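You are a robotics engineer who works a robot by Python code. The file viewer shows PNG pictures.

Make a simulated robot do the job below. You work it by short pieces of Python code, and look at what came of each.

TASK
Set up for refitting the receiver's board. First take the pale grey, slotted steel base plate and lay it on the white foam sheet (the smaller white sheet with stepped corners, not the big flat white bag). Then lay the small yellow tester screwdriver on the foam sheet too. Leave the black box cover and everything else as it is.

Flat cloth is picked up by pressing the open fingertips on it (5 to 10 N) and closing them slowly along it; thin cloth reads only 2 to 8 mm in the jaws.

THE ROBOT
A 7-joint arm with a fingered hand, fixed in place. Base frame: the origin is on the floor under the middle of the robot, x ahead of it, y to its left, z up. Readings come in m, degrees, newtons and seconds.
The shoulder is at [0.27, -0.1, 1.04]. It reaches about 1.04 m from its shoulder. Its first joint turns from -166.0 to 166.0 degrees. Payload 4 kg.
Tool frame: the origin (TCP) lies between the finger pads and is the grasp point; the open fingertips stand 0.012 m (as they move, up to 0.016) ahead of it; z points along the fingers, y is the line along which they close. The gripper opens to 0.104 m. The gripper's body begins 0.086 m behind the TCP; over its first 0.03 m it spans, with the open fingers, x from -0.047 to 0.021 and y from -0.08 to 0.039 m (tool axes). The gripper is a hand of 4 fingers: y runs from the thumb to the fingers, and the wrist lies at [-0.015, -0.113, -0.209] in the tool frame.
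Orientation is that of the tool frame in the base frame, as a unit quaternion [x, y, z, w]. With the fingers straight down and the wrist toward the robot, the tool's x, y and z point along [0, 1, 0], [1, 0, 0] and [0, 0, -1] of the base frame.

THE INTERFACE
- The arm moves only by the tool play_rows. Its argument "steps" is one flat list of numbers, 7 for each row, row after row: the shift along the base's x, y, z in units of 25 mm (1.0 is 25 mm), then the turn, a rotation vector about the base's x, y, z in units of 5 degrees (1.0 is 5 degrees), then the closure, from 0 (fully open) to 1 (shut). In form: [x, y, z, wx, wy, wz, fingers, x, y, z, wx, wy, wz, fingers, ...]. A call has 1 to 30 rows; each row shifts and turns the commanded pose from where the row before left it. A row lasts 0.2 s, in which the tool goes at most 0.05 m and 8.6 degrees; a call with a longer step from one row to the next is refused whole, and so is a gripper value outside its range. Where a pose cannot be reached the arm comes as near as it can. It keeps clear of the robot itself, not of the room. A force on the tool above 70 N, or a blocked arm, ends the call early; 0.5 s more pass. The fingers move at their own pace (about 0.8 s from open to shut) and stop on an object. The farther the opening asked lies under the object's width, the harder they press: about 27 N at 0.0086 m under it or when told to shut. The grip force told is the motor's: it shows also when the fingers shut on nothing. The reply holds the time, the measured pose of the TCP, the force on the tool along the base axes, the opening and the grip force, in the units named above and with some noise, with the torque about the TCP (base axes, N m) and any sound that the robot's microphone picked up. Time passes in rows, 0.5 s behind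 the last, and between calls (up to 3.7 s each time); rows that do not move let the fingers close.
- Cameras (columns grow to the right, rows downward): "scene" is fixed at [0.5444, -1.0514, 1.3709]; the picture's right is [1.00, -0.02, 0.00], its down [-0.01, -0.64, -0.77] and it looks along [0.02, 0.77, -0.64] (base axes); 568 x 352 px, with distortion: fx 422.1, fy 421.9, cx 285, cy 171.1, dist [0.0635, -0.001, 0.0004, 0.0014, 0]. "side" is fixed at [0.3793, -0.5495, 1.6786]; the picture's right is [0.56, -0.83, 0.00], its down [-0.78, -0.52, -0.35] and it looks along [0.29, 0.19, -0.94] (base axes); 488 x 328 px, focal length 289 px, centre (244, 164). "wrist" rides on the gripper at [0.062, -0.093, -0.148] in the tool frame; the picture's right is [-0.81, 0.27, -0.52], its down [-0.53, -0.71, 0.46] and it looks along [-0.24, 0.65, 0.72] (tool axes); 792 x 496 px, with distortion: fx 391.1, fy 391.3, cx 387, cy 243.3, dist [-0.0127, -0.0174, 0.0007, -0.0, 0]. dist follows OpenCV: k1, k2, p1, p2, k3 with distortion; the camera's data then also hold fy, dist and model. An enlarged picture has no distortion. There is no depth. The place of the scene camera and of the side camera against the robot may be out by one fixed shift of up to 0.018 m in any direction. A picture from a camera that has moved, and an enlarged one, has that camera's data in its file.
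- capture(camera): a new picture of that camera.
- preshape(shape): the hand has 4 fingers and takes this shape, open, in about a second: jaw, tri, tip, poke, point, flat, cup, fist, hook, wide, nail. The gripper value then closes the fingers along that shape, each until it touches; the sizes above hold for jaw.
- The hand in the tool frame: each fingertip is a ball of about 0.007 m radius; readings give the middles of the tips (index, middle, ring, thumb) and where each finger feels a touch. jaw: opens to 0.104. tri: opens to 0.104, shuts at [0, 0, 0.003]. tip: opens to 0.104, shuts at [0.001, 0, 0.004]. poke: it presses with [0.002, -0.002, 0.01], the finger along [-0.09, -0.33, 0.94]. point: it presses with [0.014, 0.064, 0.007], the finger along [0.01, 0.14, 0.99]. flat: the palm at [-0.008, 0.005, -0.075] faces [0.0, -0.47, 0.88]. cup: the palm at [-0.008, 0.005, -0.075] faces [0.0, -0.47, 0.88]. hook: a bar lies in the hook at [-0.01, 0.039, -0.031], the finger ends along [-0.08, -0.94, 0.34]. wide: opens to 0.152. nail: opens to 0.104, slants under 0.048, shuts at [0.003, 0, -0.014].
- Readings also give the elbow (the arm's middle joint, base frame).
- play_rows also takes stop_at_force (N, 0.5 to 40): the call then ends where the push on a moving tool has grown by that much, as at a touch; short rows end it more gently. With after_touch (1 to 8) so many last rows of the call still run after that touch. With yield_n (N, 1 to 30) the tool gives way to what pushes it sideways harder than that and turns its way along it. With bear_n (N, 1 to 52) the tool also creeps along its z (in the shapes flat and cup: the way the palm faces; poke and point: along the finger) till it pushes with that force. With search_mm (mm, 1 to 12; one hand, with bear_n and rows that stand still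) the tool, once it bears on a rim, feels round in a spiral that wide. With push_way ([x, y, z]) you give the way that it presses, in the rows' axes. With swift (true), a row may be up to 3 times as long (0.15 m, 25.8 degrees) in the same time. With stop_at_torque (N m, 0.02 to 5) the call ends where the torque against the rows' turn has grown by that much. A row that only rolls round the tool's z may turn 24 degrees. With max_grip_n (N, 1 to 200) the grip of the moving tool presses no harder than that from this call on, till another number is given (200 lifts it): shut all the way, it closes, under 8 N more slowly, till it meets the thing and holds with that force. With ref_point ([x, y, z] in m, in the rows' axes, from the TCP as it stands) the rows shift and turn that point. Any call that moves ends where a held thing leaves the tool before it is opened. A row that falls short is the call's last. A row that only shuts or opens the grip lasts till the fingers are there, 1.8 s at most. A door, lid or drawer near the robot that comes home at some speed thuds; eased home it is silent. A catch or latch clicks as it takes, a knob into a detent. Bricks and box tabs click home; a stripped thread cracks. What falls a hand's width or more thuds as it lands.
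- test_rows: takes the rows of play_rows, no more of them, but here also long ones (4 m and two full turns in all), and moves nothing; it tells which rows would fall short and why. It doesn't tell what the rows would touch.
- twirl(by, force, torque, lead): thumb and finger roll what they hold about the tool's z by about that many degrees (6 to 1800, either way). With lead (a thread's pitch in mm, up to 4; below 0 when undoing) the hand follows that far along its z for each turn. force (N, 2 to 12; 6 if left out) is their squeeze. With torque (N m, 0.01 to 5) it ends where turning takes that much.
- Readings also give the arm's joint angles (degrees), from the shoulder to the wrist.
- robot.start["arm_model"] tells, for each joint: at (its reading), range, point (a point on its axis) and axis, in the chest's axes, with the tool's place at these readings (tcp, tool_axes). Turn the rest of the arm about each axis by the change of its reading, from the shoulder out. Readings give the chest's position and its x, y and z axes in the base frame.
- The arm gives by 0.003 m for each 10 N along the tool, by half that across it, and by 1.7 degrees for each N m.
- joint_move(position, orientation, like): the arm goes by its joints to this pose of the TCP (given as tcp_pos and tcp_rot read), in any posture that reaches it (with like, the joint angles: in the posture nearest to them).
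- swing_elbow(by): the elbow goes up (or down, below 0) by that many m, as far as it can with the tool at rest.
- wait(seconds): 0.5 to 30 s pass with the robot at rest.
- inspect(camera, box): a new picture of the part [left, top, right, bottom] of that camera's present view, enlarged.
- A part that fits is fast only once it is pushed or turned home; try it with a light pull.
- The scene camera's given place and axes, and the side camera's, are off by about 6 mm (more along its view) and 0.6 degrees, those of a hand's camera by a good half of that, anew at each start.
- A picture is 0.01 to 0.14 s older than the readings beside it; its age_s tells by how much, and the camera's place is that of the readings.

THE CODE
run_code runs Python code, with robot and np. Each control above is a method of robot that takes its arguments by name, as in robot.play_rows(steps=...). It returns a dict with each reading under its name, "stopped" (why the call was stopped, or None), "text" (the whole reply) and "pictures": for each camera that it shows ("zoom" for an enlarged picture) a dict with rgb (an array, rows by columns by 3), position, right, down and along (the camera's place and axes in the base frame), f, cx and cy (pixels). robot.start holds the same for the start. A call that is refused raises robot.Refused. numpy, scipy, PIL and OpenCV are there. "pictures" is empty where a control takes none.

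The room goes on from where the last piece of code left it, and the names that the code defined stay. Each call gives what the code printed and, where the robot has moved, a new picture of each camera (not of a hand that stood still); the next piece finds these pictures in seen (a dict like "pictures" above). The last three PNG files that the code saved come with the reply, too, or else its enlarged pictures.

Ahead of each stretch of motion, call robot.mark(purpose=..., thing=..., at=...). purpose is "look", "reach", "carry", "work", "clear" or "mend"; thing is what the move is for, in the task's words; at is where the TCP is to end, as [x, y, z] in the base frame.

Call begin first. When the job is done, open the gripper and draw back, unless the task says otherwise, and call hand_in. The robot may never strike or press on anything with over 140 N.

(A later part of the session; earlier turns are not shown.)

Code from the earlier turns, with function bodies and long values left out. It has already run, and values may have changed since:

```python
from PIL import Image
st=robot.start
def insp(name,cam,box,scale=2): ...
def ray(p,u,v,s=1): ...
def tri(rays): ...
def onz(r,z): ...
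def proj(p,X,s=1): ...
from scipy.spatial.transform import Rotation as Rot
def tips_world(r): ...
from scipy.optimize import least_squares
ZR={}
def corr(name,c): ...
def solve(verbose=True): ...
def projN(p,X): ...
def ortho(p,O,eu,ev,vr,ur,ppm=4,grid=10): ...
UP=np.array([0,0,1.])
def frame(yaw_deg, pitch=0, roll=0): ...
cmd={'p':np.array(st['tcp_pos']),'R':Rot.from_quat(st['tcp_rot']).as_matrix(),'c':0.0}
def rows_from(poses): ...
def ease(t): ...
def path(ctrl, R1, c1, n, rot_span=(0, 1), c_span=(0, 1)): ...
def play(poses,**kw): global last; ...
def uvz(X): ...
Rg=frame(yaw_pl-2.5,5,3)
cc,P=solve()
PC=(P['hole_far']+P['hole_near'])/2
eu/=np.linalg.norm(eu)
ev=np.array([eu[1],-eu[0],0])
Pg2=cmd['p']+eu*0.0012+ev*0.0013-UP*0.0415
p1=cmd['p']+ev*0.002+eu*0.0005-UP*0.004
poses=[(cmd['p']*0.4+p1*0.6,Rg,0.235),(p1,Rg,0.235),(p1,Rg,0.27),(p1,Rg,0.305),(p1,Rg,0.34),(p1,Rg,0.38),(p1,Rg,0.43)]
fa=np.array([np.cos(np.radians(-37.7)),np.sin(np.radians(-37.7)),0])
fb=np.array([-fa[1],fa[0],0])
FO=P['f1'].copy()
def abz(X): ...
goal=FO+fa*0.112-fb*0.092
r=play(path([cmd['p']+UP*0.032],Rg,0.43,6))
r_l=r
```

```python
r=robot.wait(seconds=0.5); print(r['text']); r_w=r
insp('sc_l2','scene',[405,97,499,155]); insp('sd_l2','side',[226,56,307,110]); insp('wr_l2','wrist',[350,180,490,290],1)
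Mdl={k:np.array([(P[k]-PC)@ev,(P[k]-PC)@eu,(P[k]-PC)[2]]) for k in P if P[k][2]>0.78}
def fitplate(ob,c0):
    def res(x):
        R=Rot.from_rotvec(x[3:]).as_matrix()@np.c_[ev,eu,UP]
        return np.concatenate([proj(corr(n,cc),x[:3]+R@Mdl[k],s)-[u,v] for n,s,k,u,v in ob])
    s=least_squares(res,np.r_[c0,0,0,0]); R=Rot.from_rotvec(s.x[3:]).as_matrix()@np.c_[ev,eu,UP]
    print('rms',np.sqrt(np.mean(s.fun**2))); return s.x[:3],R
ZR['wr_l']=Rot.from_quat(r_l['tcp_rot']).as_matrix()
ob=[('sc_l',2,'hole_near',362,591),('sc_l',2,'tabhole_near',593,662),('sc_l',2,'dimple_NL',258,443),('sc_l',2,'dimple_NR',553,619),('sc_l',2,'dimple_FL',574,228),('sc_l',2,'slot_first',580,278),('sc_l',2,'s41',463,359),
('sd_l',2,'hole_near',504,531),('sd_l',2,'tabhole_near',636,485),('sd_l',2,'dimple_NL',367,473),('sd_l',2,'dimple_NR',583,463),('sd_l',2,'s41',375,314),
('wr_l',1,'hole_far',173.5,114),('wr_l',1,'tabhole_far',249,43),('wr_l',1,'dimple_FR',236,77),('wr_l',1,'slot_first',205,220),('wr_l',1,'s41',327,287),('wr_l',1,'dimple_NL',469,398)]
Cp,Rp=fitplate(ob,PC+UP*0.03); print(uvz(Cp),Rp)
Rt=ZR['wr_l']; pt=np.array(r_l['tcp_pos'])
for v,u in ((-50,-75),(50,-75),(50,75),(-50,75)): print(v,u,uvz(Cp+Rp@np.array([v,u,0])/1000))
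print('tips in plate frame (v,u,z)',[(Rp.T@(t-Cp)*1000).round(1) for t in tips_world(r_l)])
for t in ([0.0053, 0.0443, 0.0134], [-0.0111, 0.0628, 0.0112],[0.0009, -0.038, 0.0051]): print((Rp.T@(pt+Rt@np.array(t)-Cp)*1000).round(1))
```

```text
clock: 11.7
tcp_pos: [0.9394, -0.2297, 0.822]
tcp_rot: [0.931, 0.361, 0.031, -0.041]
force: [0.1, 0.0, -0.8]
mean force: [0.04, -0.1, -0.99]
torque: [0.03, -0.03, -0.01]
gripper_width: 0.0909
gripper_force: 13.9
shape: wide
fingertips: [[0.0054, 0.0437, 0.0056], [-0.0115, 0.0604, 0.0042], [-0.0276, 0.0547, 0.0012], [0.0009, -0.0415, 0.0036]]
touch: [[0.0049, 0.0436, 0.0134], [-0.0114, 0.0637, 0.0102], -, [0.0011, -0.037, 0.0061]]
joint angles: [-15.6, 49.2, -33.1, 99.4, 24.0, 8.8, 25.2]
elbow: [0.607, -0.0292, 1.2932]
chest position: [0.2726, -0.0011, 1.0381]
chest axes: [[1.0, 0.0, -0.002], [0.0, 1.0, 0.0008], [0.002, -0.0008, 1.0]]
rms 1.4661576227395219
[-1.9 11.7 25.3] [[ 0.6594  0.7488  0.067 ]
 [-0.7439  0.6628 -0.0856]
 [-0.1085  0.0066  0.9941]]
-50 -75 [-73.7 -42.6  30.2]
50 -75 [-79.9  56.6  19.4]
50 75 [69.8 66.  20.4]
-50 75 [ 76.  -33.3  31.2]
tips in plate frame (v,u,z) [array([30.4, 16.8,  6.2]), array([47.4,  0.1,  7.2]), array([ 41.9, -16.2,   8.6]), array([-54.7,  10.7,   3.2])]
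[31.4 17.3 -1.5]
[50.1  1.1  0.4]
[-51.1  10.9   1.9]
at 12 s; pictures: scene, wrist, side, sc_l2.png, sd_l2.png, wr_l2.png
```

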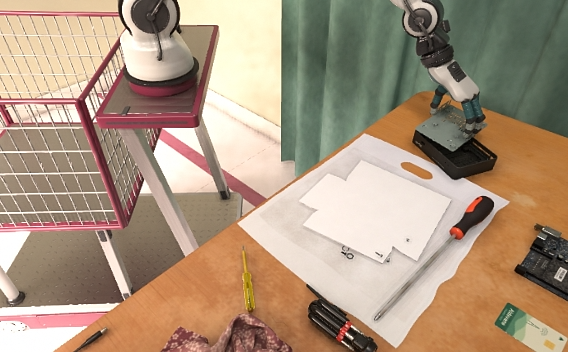

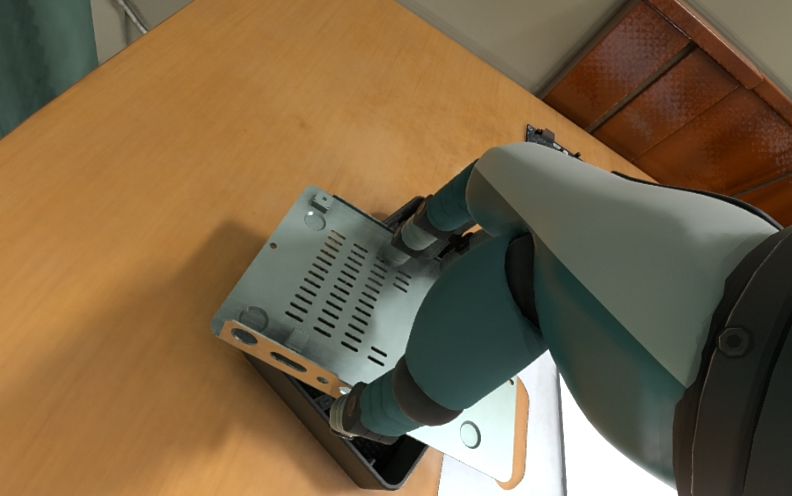

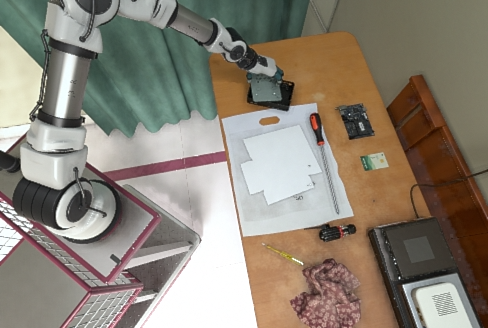

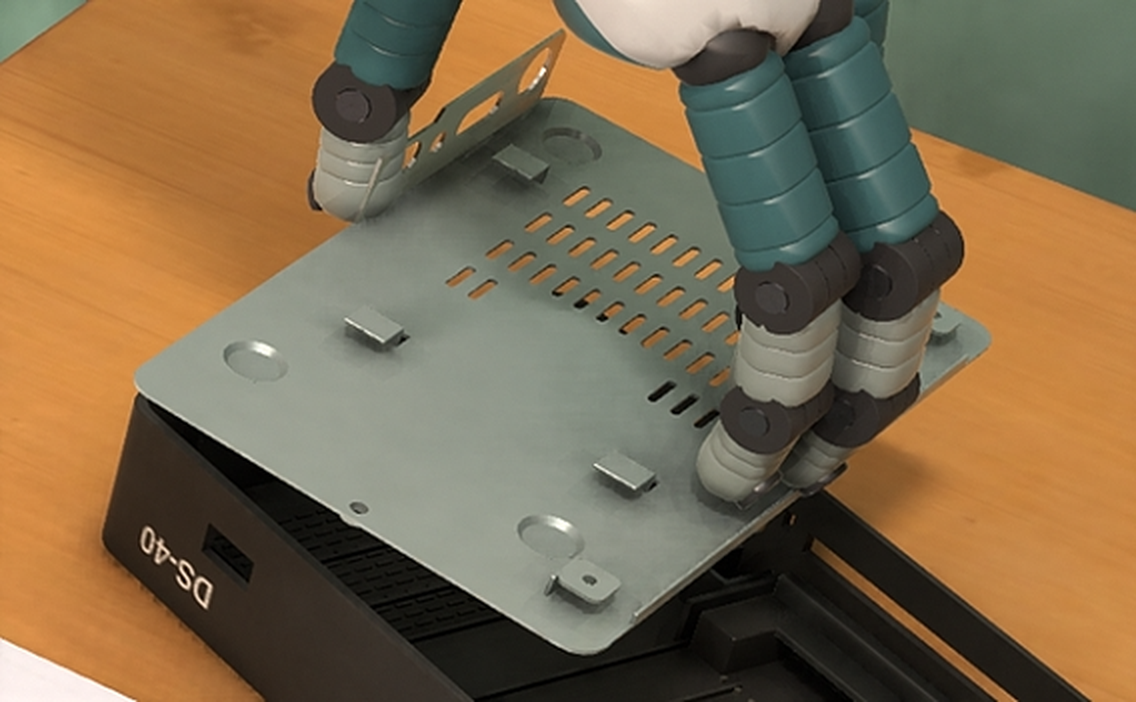

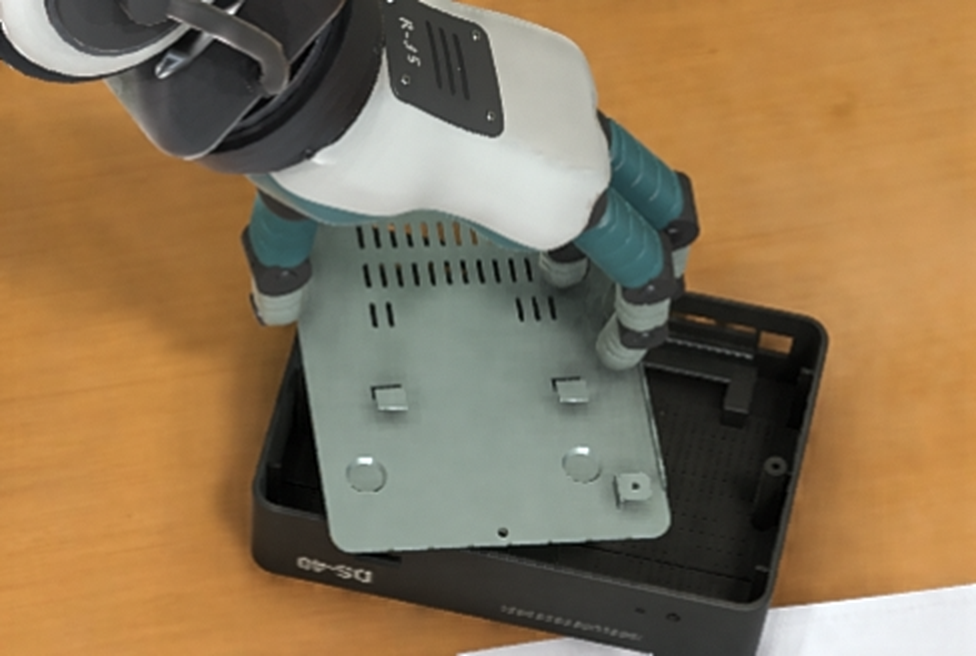

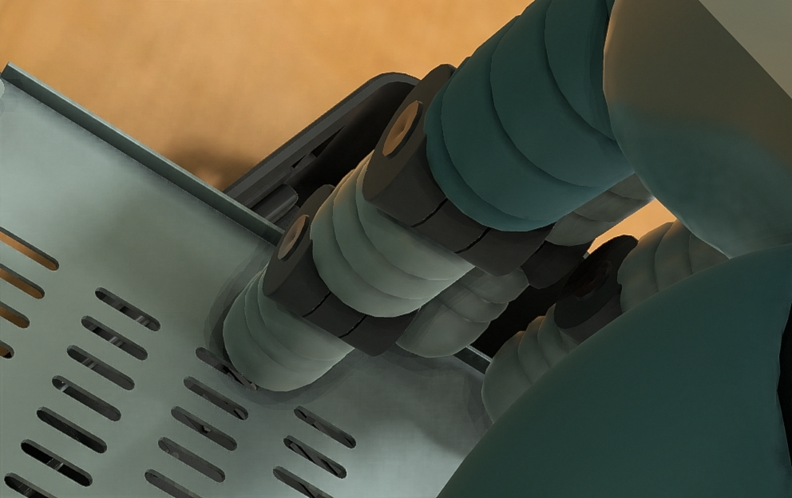

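```python
Cp_=Cp+np.array([-0.0005,0.0002,-0.0005])
Rgoal=Rot.from_rotvec(fb*np.radians(0.8)).as_matrix()@np.c_[fa,fb,UP]   # lip side a hair lower
dR=Rgoal@Rp.T
R_pl=dR@cmd['R']; Cgoal=goal+UP*0.0115
p_pl=Cgoal+dR@(cmd['p']-Cp_)
print(np.degrees(Rot.from_matrix(dR).as_rotvec()),p_pl)
d=p_pl-cmd['p']; dh=d*np.array([1,1,0])
poses=path([cmd['p']+dh*0.6,cmd['p']+dh*0.97,cmd['p']+dh,p_pl],R_pl,0.43,20,rot_span=(0.05,0.9))
Cin=cmd['R'].T@(Cp_-cmd['p']); Rin=cmd['R'].T@Rp
for p,R,c in poses:
    cs=[uvz(p+R@(Cin+Rin@np.array([v,u,0])/1000)) for v,u in ((-50,75),(50,75),(50,-75))]; print(cs)
print(robot.test_rows(steps=rows_from(poses))['text'])
```

```text
[-3.9925 -3.7102 10.76  ] [ 0.7652 -0.4172  0.7732]
[array([ 73.7, -33.7,  30.7]), array([67.6, 65.5, 19.9]), array([-82.1,  56.2,  18.9])]
[array([ 67.7, -33.7,  30.7]), array([61.8, 65.6, 20. ]), array([-88. ,  56.5,  19. ])]
[array([ 58.2, -33.8,  30.6]), array([52.8, 65.5, 20.1]), array([-97. ,  57.2,  19.1])]
[array([ 45.5, -34. ,  30.4]), array([40.9, 65.4, 20.4]), array([-108.9,   58.4,   19.4])]
[array([ 30.2, -34.3,  30.2]), array([26.7, 65.2, 20.7]), array([-123.2,   59.8,   19.7])]
[array([ 12.7, -34.7,  30. ]), array([10.4, 64.9, 21.1]), array([-139.5,   61.4,   20.1])]
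[array([ -6.6, -35.1,  29.7]), array([-7.4, 64.5, 21.5]), array([-157.4,   63.2,   20.5])]
[array([-27.3, -35.6,  29.3]), array([-26.5,  64.1,  21.9]), array([-176.5,   65.2,   21. ])]
[array([-48.9, -36.1,  28.9]), array([-46.5,  63.7,  22.3]), array([-196.4,   67.2,   21.5])]
[array([-70.9, -36.5,  28.4]), array([-66.8,  63.2,  22.7]), array([-216.7,   69.2,   21.9])]
[array([-92.9, -37. ,  27.7]), array([-87.2,  62.8,  22.8]), array([-237. ,   71.2,   22.1])]
[array([-114.5,  -37.3,   26.7]), array([-107.3,   62.3,   22.6]), array([-256.9,   73.1,   22.1])]
[array([-135.1,  -37.7,   25.2]), array([-126.5,   61.9,   21.9]), array([-275.9,   74.9,   21.4])]
[array([-154.3,  -37.9,   22.7]), array([-144.4,   61.5,   20. ]), array([-293.7,   76.4,   19.7])]
[array([-171.2,  -38.1,   17.9]), array([-160.2,   61.2,   15.7]), array([-309.3,   77.8,   15.5])]
[array([-182.9,  -38.3,    8.3]), array([-171.1,   61. ,    6.6]), array([-320. ,   78.7,    6.5])]
[array([-187. ,  -38.5,   -3.5]), array([-174.6,   60.7,   -5. ]), array([-323.5,   79.3,   -5. ])]
[array([-187.9,  -38.6,  -12.8]), array([-175.3,   60.6,  -14.2]), array([-324.1,   79.4,  -14.2])]
[array([-188. ,  -38.6,  -18.7]), array([-175.4,   60.6,  -20.1]), array([-324.3,   79.4,  -20.1])]
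[array([-188. ,  -38.6,  -20.8]), array([-175.4,   60.6,  -22.2]), array([-324.3,   79.4,  -22.2])]
every row is in reach
fingertips at the last pose, as now bent (base frame): [[0.803, -0.438, 0.771], [0.805, -0.461, 0.773], [0.792, -0.47, 0.774], [0.732, -0.391, 0.769]]
at 12 s; pictures: scene, wrist, side
```

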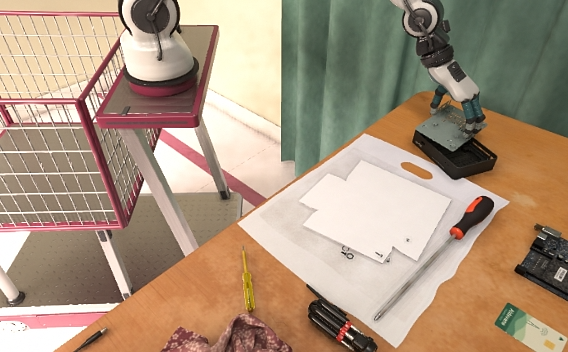

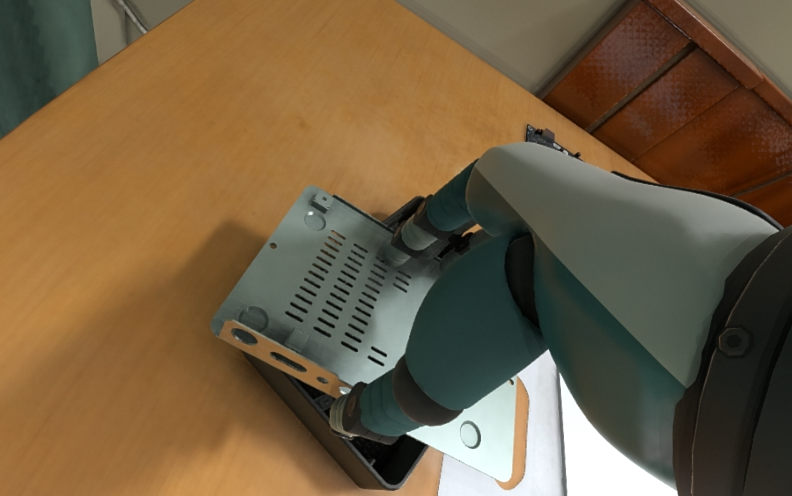

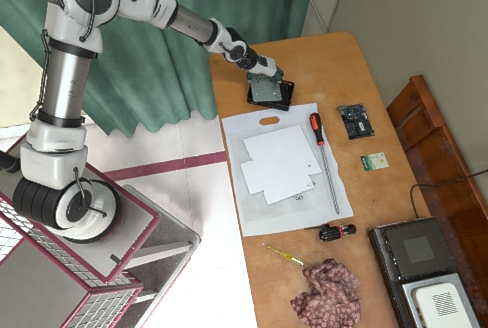

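```python
r=play(poses); r_p=r
print(r['stopped'],[abz(t) for t in tips_world(r)], cmd['p'])
insp('sc_p','scene',[300,145,480,265]); insp('sd_p','side',[215,108,350,204])
```

```text
clock: 16.1
tcp_pos: [0.7639, -0.4165, 0.7744]
tcp_rot: [0.893, 0.447, 0.044, 0.002]
force: [1.1, -0.1, -1.3]
torque: [0.01, 0.01, 0.03]
gripper_width: 0.091
gripper_force: 13.8
shape: wide
fingertips: [[0.0054, 0.0437, 0.0056], [-0.0115, 0.0604, 0.0042], [-0.0267, 0.0524, 0.0013], [0.0014, -0.0414, 0.0042]]
touch: [[0.0049, 0.0442, 0.0133], [-0.0103, 0.0635, 0.011], -, [0.0012, -0.0362, 0.0046]]
joint angles: [34.3, 42.0, -1.1, 121.2, -7.3, -23.1, 11.2]
elbow: [0.5295, -0.2758, 1.3277]
joints allow a turn about the tool's z of: [210.0, -40.0]
chest position: [0.2718, -0.0016, 1.0394]
chest axes: [[1.0, 0.0, -0.0018], [0.0001, 1.0, 0.0016], [0.0018, -0.0016, 1.0]]
None [array([142.9, -75.6,  16.2]), array([159.8, -92.3,  17. ]), array([ 151.9, -107.8,   18.4]), array([ 57.9, -80.9,  13.6])] [ 0.7652 -0.4172  0.7732]
at 16 s; pictures: scene, wrist, side, sc_p.png, sd_p.png
```

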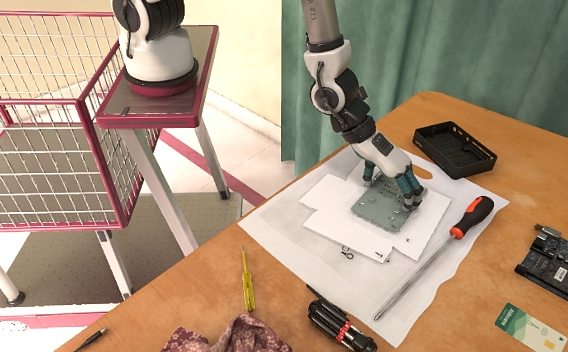

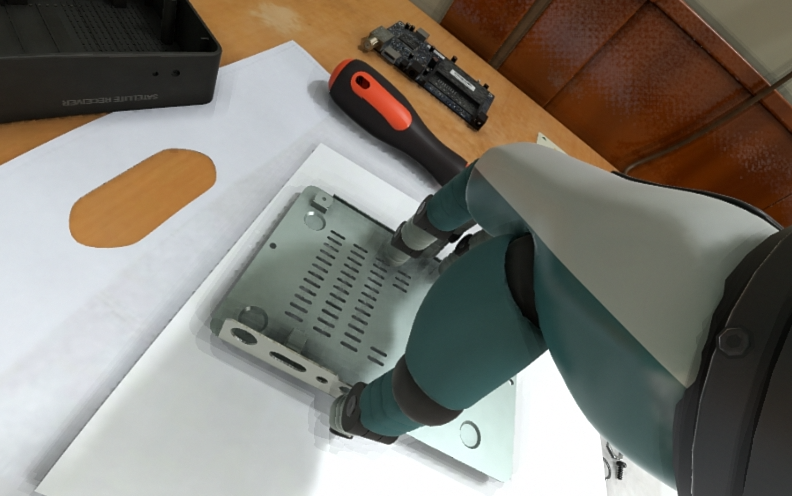

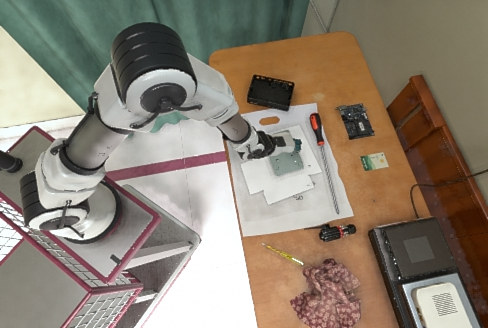

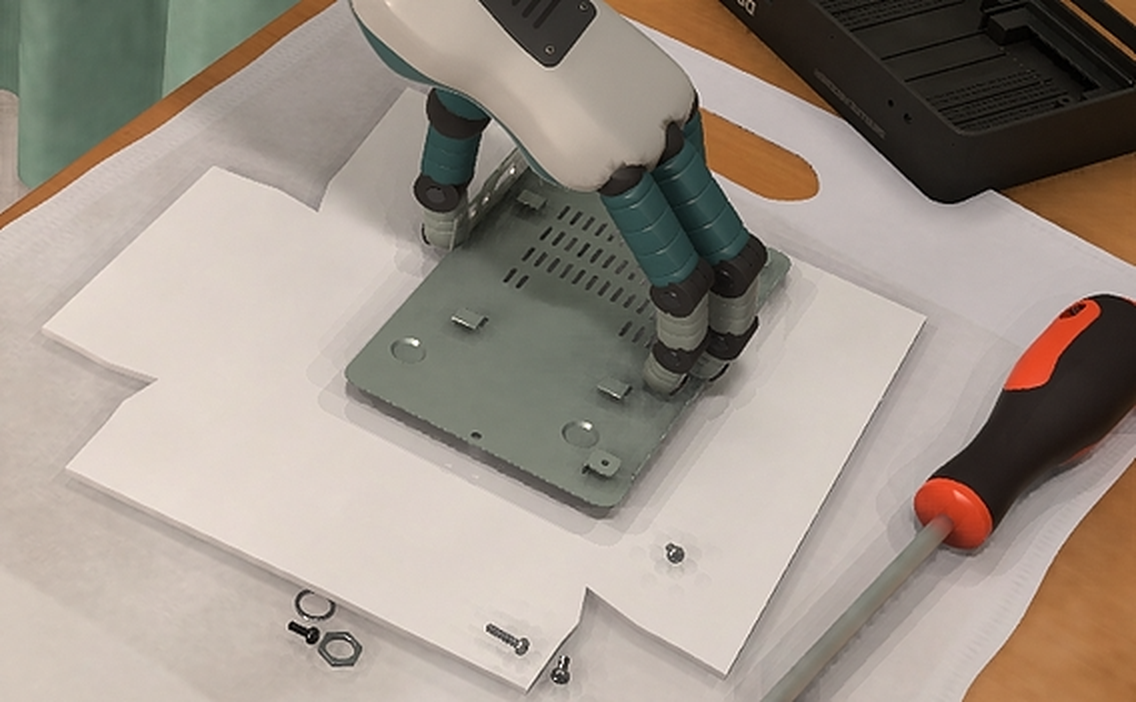

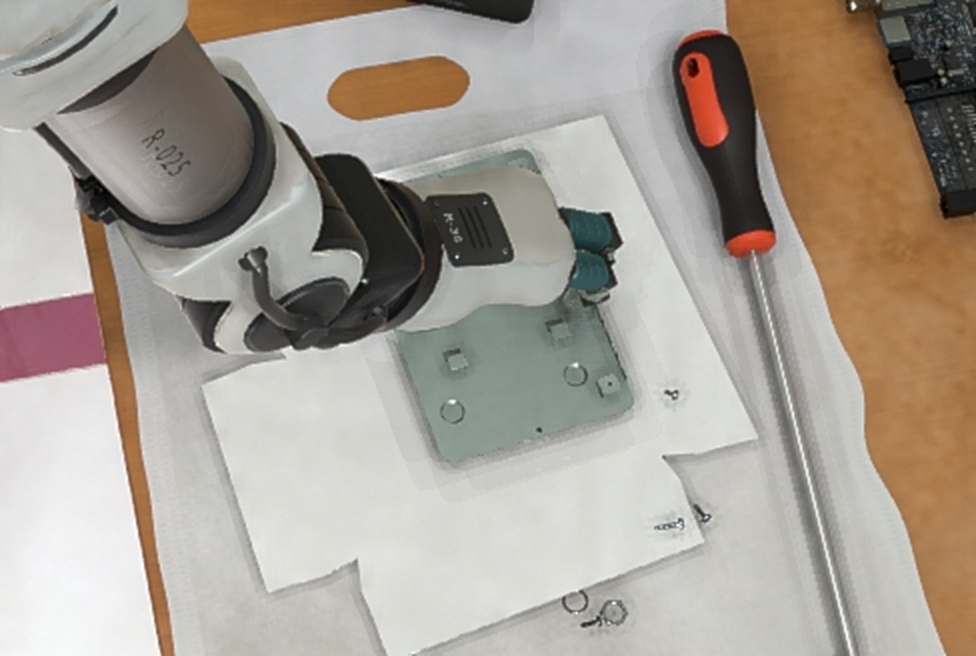

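```python
p0=cmd['p'].copy()
poses=[(p0-UP*dz,R_pl,0.43) for dz in (0.0025,0.005,0.0065,0.008,0.009,0.010,0.011,0.012,0.013)]
r=play(poses,stop_at_force=2.5); r_t=r
print(r['stopped'],[abz(t) for t in tips_world(r)], cmd['p'])
insp('sc_p','scene',[335,170,445,238])
```

```text
clock: 17.7
tcp_pos: [0.7644, -0.415, 0.7681]
tcp_rot: [0.894, 0.446, 0.043, 0.001]
force: [-1.1, -1.3, 0.2]
torque: [0.06, 0.1, 0.01]
gripper_width: 0.091
gripper_force: 14.0
shape: wide
fingertips: [[0.0054, 0.0437, 0.0056], [-0.0099, 0.0602, 0.0037], [-0.0272, 0.0506, 0.0011], [0.0012, -0.041, 0.0038]]
touch: [[0.0044, 0.0445, 0.0132], [-0.0102, 0.0635, 0.0114], -, [0.0009, -0.0356, 0.0045]]
joint angles: [34.2, 43.0, -1.2, 120.9, -7.2, -23.7, 11.2]
elbow: [0.534, -0.281, 1.3202]
joints allow a turn about the tool's z of: [210.0, -40.0]
chest position: [0.2717, -0.0016, 1.0394]
chest axes: [[1.0, 0.0, -0.0017], [0.0, 1.0, 0.0016], [0.0017, -0.0016, 1.0]]
stopped in row 6: the force on the tool changed by as much as was asked; the commanded pose now lies on the row's line, as far along as the tool got
stopped in row 6: the force on the tool changed by as much as was asked; the commanded pose now lies on the row's line, as far along as the tool got [array([142.3, -74.2,   9.8]), array([159. , -89.5,  11.2]), array([ 149.5, -107. ,   12.1]), array([ 57.7, -79.5,   7.8])] [ 0.7644 -0.415   0.7681]
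at 18 s; pictures: scene, wrist, side, sc_p.png
```

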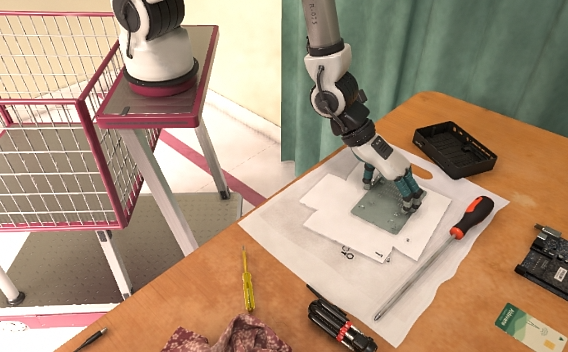

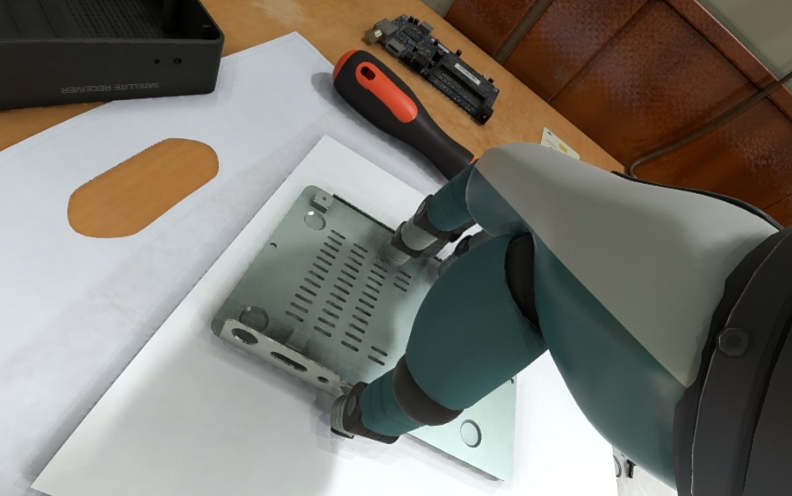

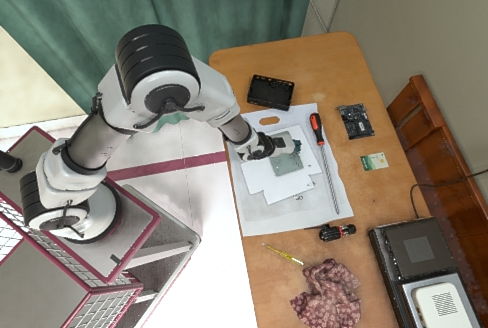

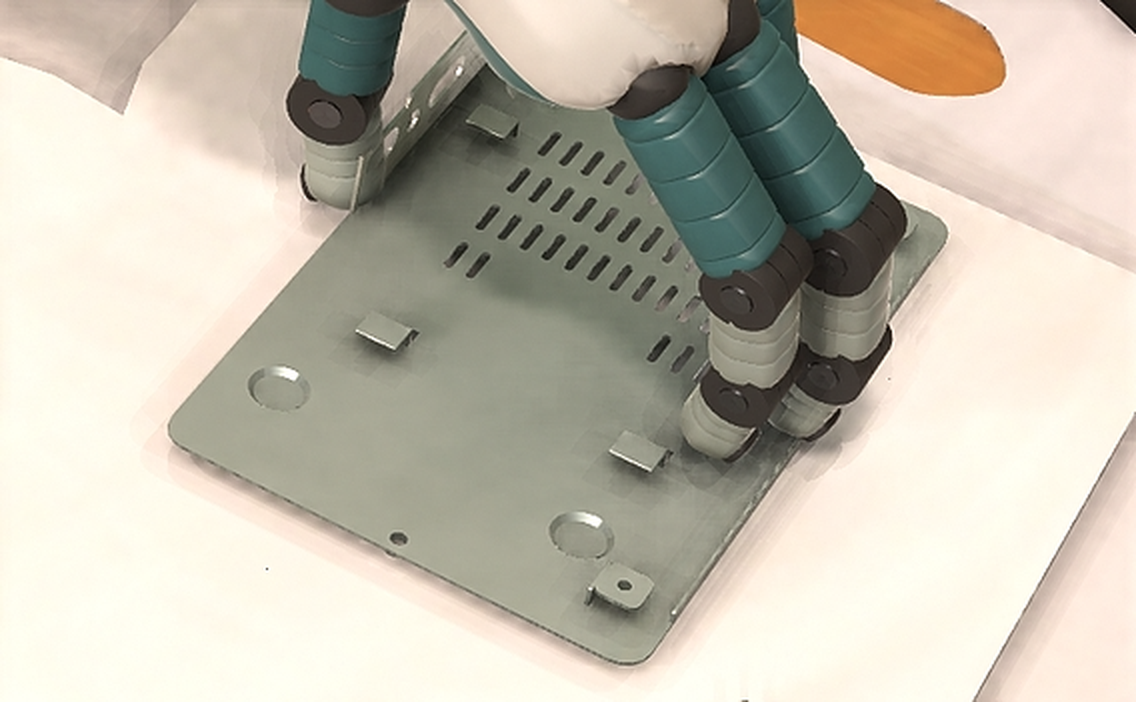

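```python
p0=cmd['p'].copy(); R0=cmd['R'].copy()
pe=p0+UP*0.07-fb*0.012-fa*0.008
robot.mark(purpose='clear',thing='steel base plate',at=[float(v) for v in pe])
poses=[(p0,R0,0.36),(p0+UP*0.0005,R0,0.30),(p0+UP*0.002,R0,0.25),(p0+UP*0.005,R0,0.22),(p0+UP*0.013,R0,0.22),(p0+UP*0.028,R0,0.22),(p0+UP*0.047-fb*0.003-fa*0.002,R0,0.22),(p0+UP*0.063-fb*0.008-fa*0.005,R0,0.22),(pe,R0,0.22)]
r=play(poses)
insp('sc_p','scene',[300,145,480,265]); insp('sc_te2','scene',[190,245,310,325])
et=P['te_tip']-P['te_end']; et[2]=0; print(np.linalg.norm(et)); et/=np.linalg.norm(et); en=np.array([et[1],-et[0],0]); TO=P['te_end'].copy()
Image.fromarray(np.hstack([ortho(corr(n,cc),TO,et,en,(-40,40),(-30,145),5) for n in ('sd_te','sc_te')])).save('o1.png')
```

```text
clock: 20.6
tcp_pos: [0.7504, -0.421, 0.8368]
tcp_rot: [0.894, 0.447, 0.043, 0.001]
force: [-0.2, -0.2, 0.0]
torque: [-0.02, 0.01, -0.03]
gripper_width: 0.1156
gripper_force: 0.1
shape: wide
fingertips: [[0.0063, 0.0649, -0.0003], [-0.0115, 0.0671, 0.0001], [-0.0268, 0.0669, -0.0031], [0.0001, -0.0654, -0.0034]]
joint angles: [37.6, 33.4, 1.0, 123.2, -10.0, -16.6, 12.1]
elbow: [0.4814, -0.2594, 1.3708]
joints allow a turn about the tool's z of: [210.0, -220.0]
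chest position: [0.2716, -0.0015, 1.0395]
chest axes: [[1.0, 0.0001, -0.0017], [-0.0001, 1.0, 0.0016], [0.0017, -0.0016, 1.0]]
0.13470506867816276
at 21 s; pictures: scene, wrist, side, sc_p.png, sc_te2.png, o1.png
```

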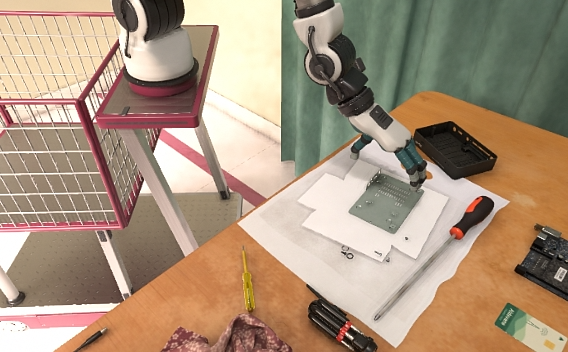

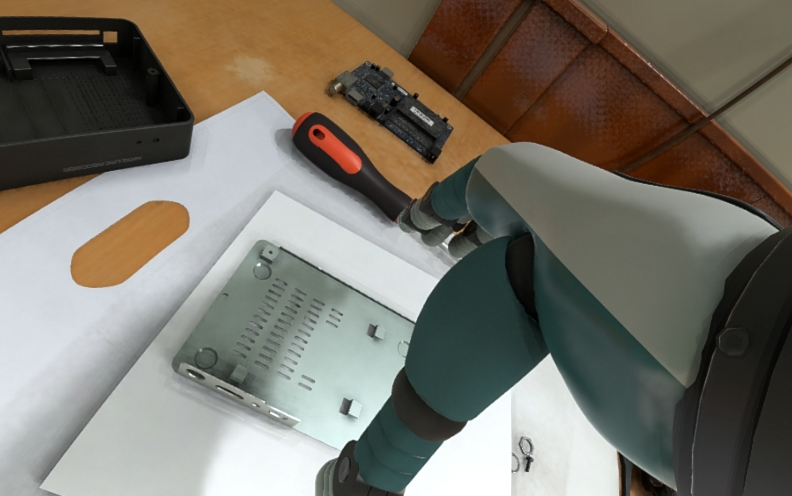

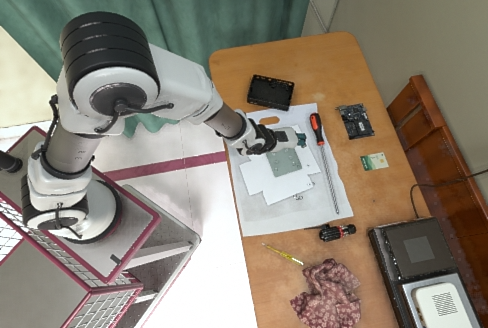

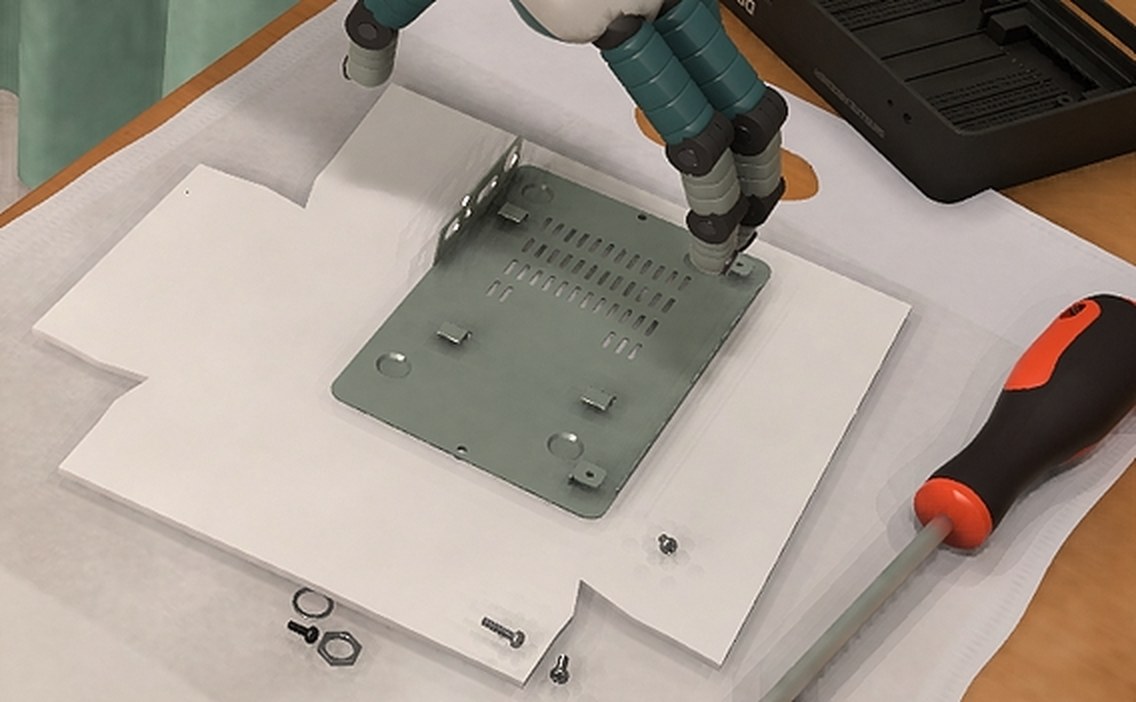

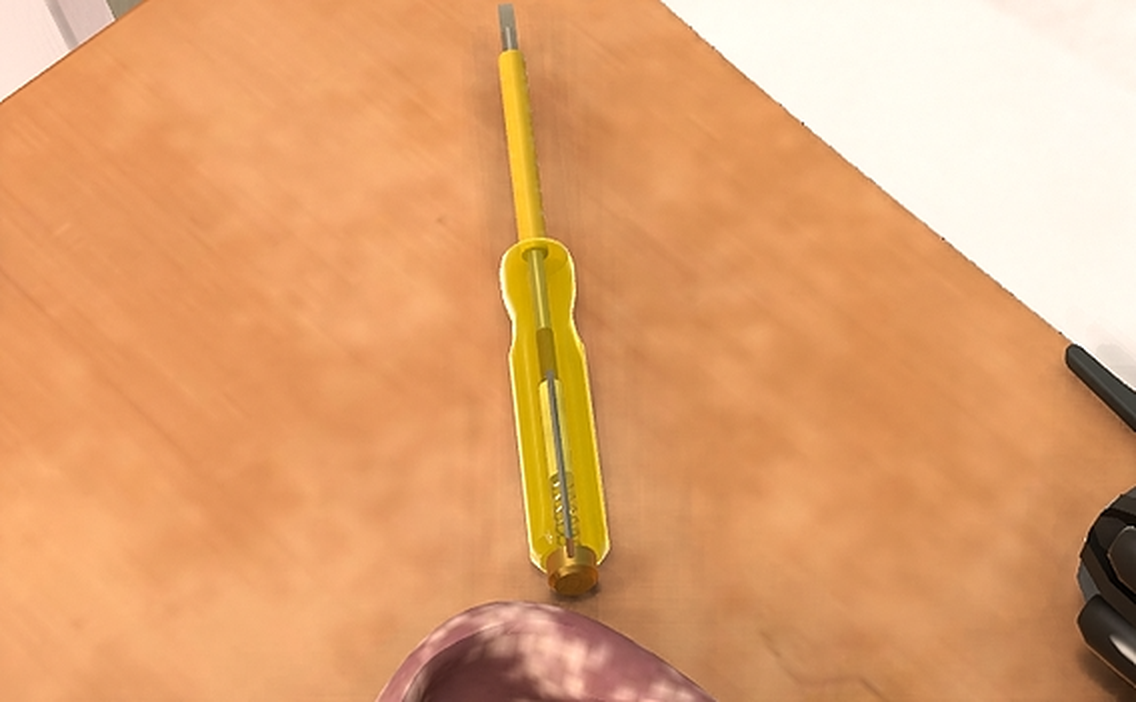

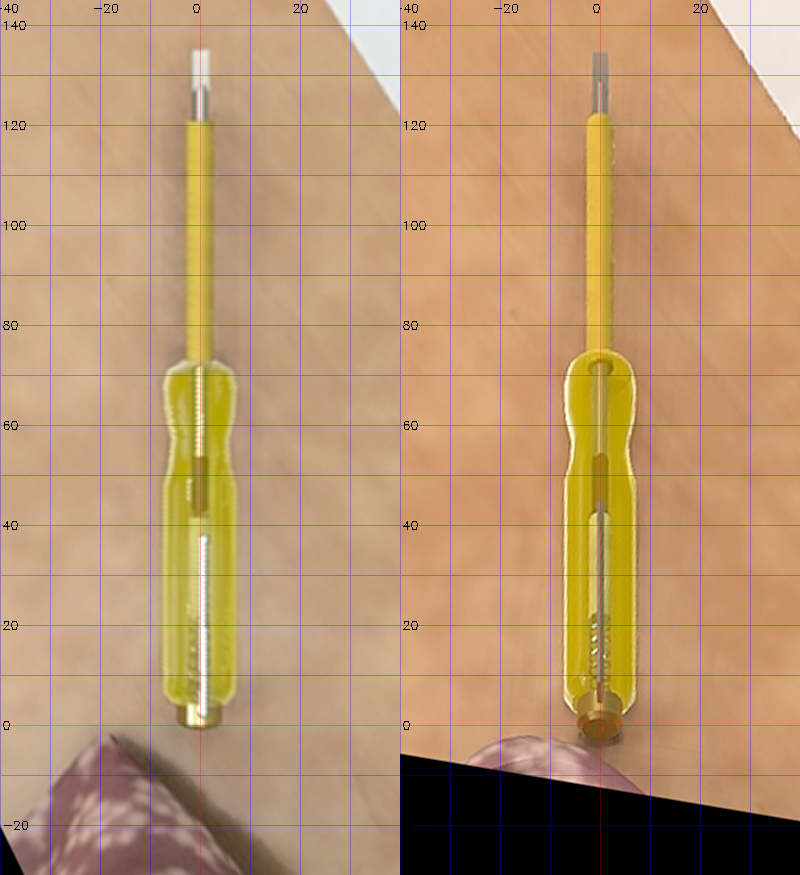

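```python
G=TO+et*0.043; yaw_t=np.degrees(np.arctan2(en[1],en[0])); print(G,yaw_t)
R_t=frame(yaw_t)
robot.mark(purpose='reach',thing='yellow tester screwdriver',at=[float(G[0]),float(G[1]),0.752])
r=robot.preshape(shape='nail'); print(r['text'])
cmd.update(c=0.0)
Hh=np.array([G[0],G[1],0.788])-et*0.003
poses=path([Hh+UP*0.07+(cmd['p']-Hh)*np.array([.35,.35,0]),Hh+UP*0.06,Hh],R_t,0.72,14,rot_span=(0,0.9),c_span=(0,0.8))
print(np.array(rows_from(poses)).reshape(-1,7).round(2))
print(robot.test_rows(steps=rows_from(poses+[(Hh-UP*0.038,R_t,0.72)]))['text'])
```

```text
[ 0.4919 -0.631   0.7577] 8.324668743305496
clock: 21.5
tcp_pos: [0.7504, -0.421, 0.8365]
tcp_rot: [0.894, 0.447, 0.043, 0.001]
force: [0.2, 0.3, 0.8]
torque: [0.04, -0.01, -0.04]
gripper_width: 0.0914
gripper_force: 0.0
shape: nail
fingertips: [[0.0001, 0.0578, 0.0027], [-0.0093, -0.0035, -0.0421], [-0.0251, -0.0072, -0.0527], [0.0001, -0.0598, 0.0011]]
joint angles: [37.5, 33.5, 1.0, 123.2, -10.0, -16.5, 12.1]
elbow: [0.4814, -0.2594, 1.3708]
chest position: [0.2717, -0.0015, 1.0395]
chest axes: [[1.0, 0.0, -0.0017], [0.0, 1.0, 0.0016], [0.0017, -0.0016, 1.0]]
[[-0.16 -0.13  0.02 -0.01  0.01  0.16  0.06]
 [-0.45 -0.38  0.05 -0.04  0.03  0.45  0.13]
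 [-0.7  -0.58  0.07 -0.06  0.05  0.68  0.19]
 [-0.89 -0.74  0.08 -0.07  0.06  0.86  0.26]
 [-1.04 -0.86  0.08 -0.08  0.07  0.99  0.32]
 [-1.14 -0.94  0.05 -0.09  0.08  1.06  0.39]
 [-1.19 -0.98  0.01 -0.09  0.08  1.07  0.45]
 [-1.18 -0.98 -0.06 -0.09  0.08  1.04  0.51]
 [-1.13 -0.94 -0.15 -0.08  0.07  0.94  0.58]
 [-1.01 -0.84 -0.29 -0.07  0.06  0.8   0.64]
 [-0.81 -0.67 -0.47 -0.05  0.04  0.6   0.71]
 [-0.48 -0.4  -0.64 -0.03  0.03  0.34  0.72]
 [-0.14 -0.12 -0.56 -0.    0.    0.06  0.72]
 [-0.01 -0.01 -0.21  0.    0.    0.    0.72]]
every row is in reach
fingertips at the last pose, as now bent (base frame): [[0.55, -0.626, 0.747], [0.49, -0.645, 0.792], [0.489, -0.661, 0.803], [0.433, -0.643, 0.748]]
at 22 s; pictures: scene, wrist, side
```

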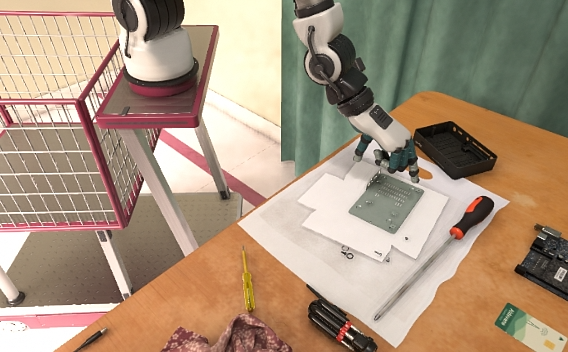

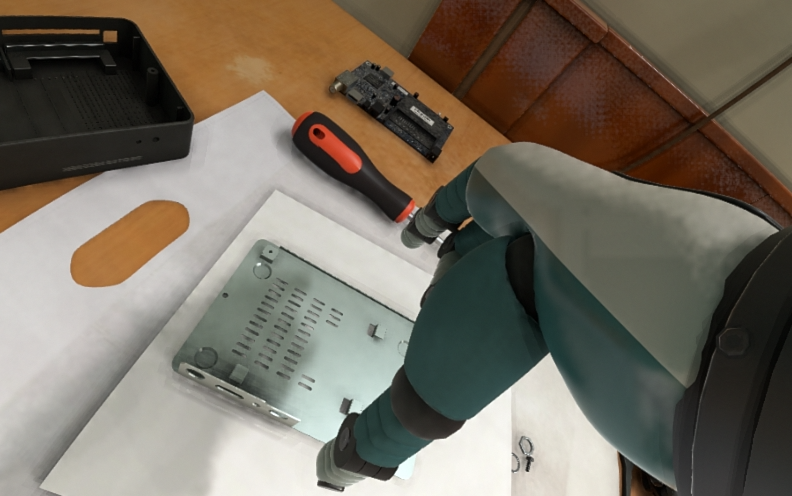

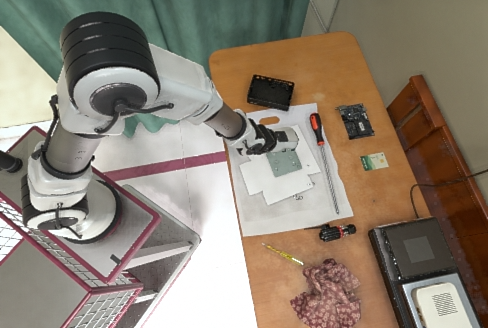

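```python
poses=path([Hh+UP*0.07+(cmd['p']-Hh)*np.array([.35,.35,0]),Hh+UP*0.06,Hh],R_t,0.72,14,rot_span=(0,0.9),c_span=(0,11/14))
r=play(poses); r_h3=r
def tnz(X): d=np.array(X)-TO; return np.round(np.array([d@et,d@en,d[2]])*1000,1)
T3=tips_world(r); print([tnz(t) for t in T3],cmd['p'])
insp('sc_h3','scene',[190,235,310,315]); insp('sd_h3','side',[245,226,326,280]); insp('wr_h3','wrist',[170,190,570,440],1)
ZR['wr_h3']=Rot.from_quat(r['tcp_rot']).as_matrix()
for n,s in (('sc_h3',2),('sd_h3',2),('wr_h3',1)):
    print(n,[proj(corr(n,cc),t,s).round(0) for t in (T3[0],T3[3],P['te_tip'],P['te_sleeve'],P['te_end'])])
```

```text
clock: 27.0
tcp_pos: [0.4926, -0.6339, 0.7867]
tcp_rot: [0.651, 0.759, 0.004, -0.001]
force: [-0.4, 0.5, -0.1]
torque: [-0.01, 0.02, -0.02]
gripper_width: 0.0303
gripper_force: 0.1
shape: nail
fingertips: [[0.002, 0.0209, -0.0137], [-0.009, -0.0044, -0.0471], [-0.0229, -0.0064, -0.0563], [0.0018, -0.0241, -0.0157]]
joint angles: [123.5, 81.6, 75.9, 99.6, -55.4, 46.5, -48.9]
elbow: [0.0692, -0.4749, 1.0933]
joints allow a turn about the tool's z of: [30.0, -140.0]
chest position: [0.2718, -0.0037, 1.039]
chest axes: [[1.0, -0.0001, -0.0011], [0.0001, 1.0, 0.0025], [0.0011, -0.0025, 1.0]]
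[array([42.1, 21.1, 42.9]), array([30.7, -4.3, 76.1]), array([16.7, -6.2, 85.2]), array([ 41.6, -23.9,  44.6])] [ 0.4923 -0.634   0.788 ]
sc_h3 [array([653., 313.]), array([404., 344.]), array([505.,  93.]), array([510., 140.]), array([574., 666.])]
sd_h3 [array([607., 292.]), array([538., 471.]), array([210., 216.]), array([261., 241.]), array([704., 461.])]
wr_h3 [array([466., 161.]), array([418., 327.]), array([24., 99.]), array([ 82., 128.]), array([484., 365.])]
at 27 s; pictures: scene, wrist, side, sc_h3.png, sd_h3.png, wr_h3.png
```

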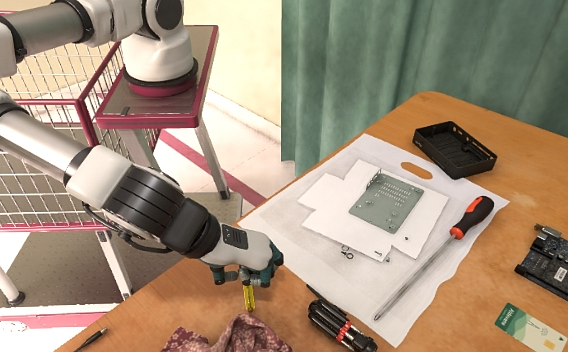

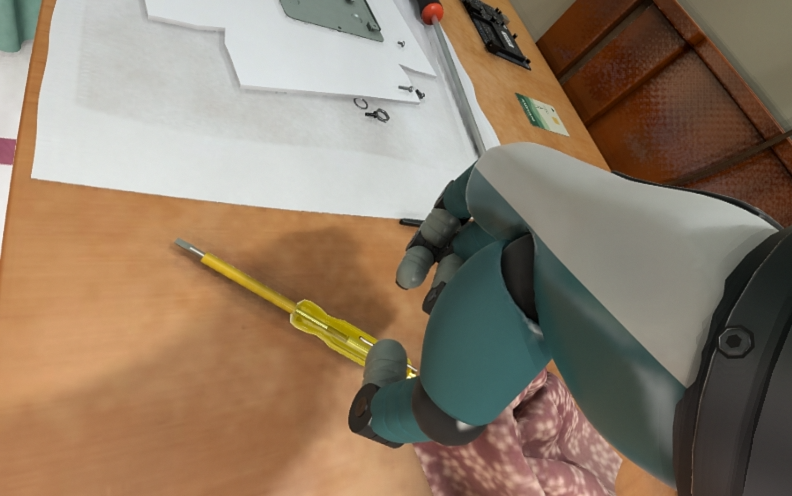

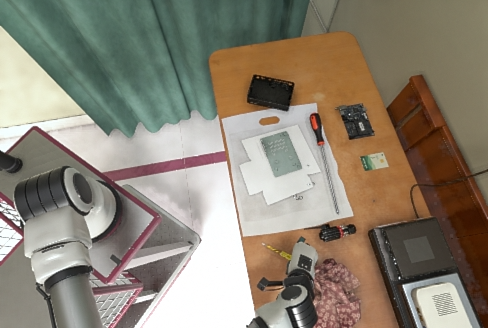

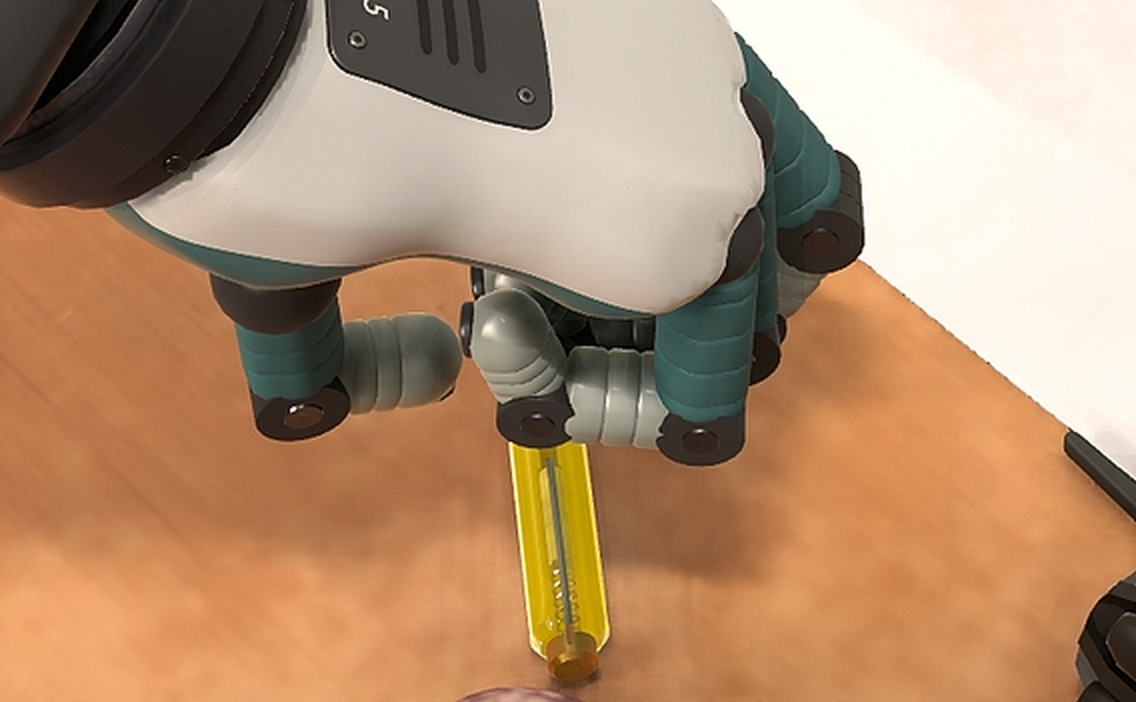

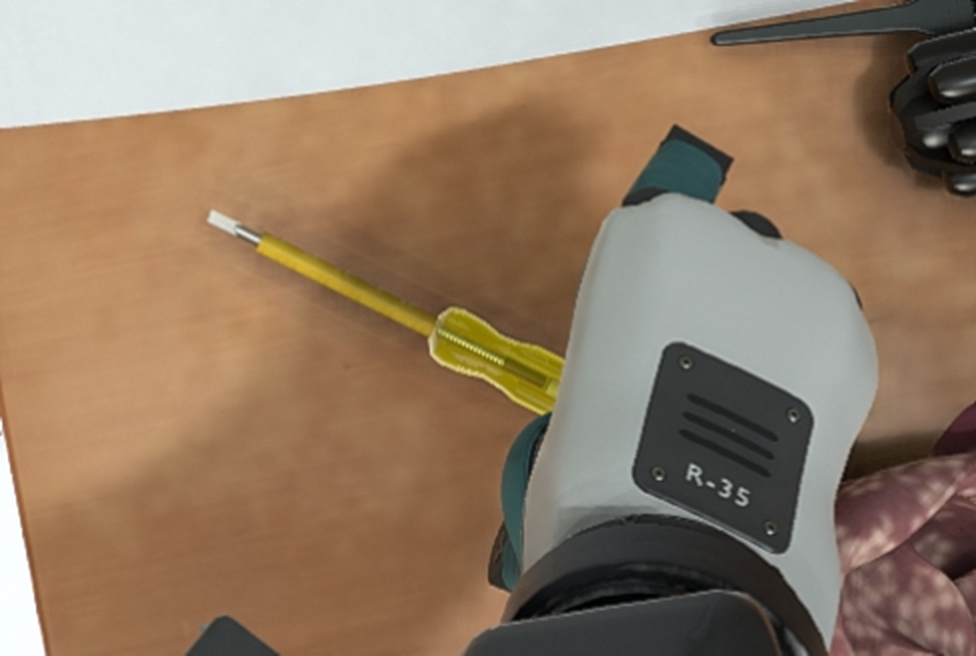

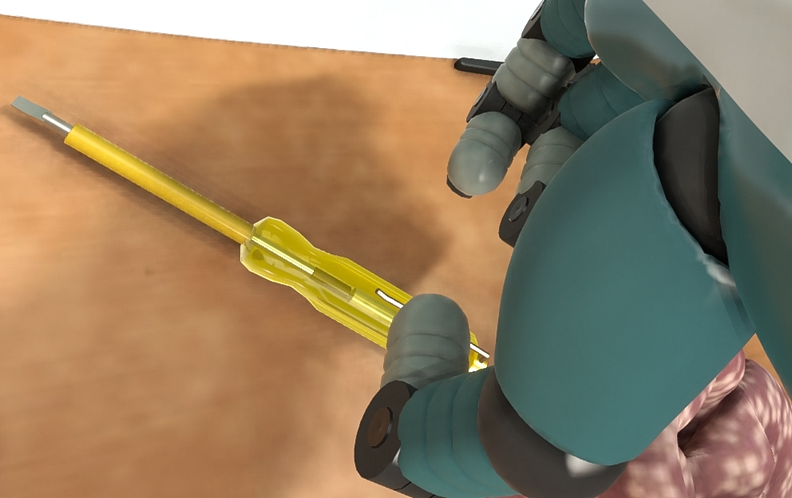

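```python
insp('sc_cart','scene',[0,0,240,150]); insp('sd_cart','side',[0,190,200,328])
Image.fromarray(st['pictures']['side']['rgb'][180:328,0:200]).resize((1000,740),Image.LANCZOS).save('o1.png')
```

```text
at 27 s; pictures: sc_cart.png, sd_cart.png, o1.png
```

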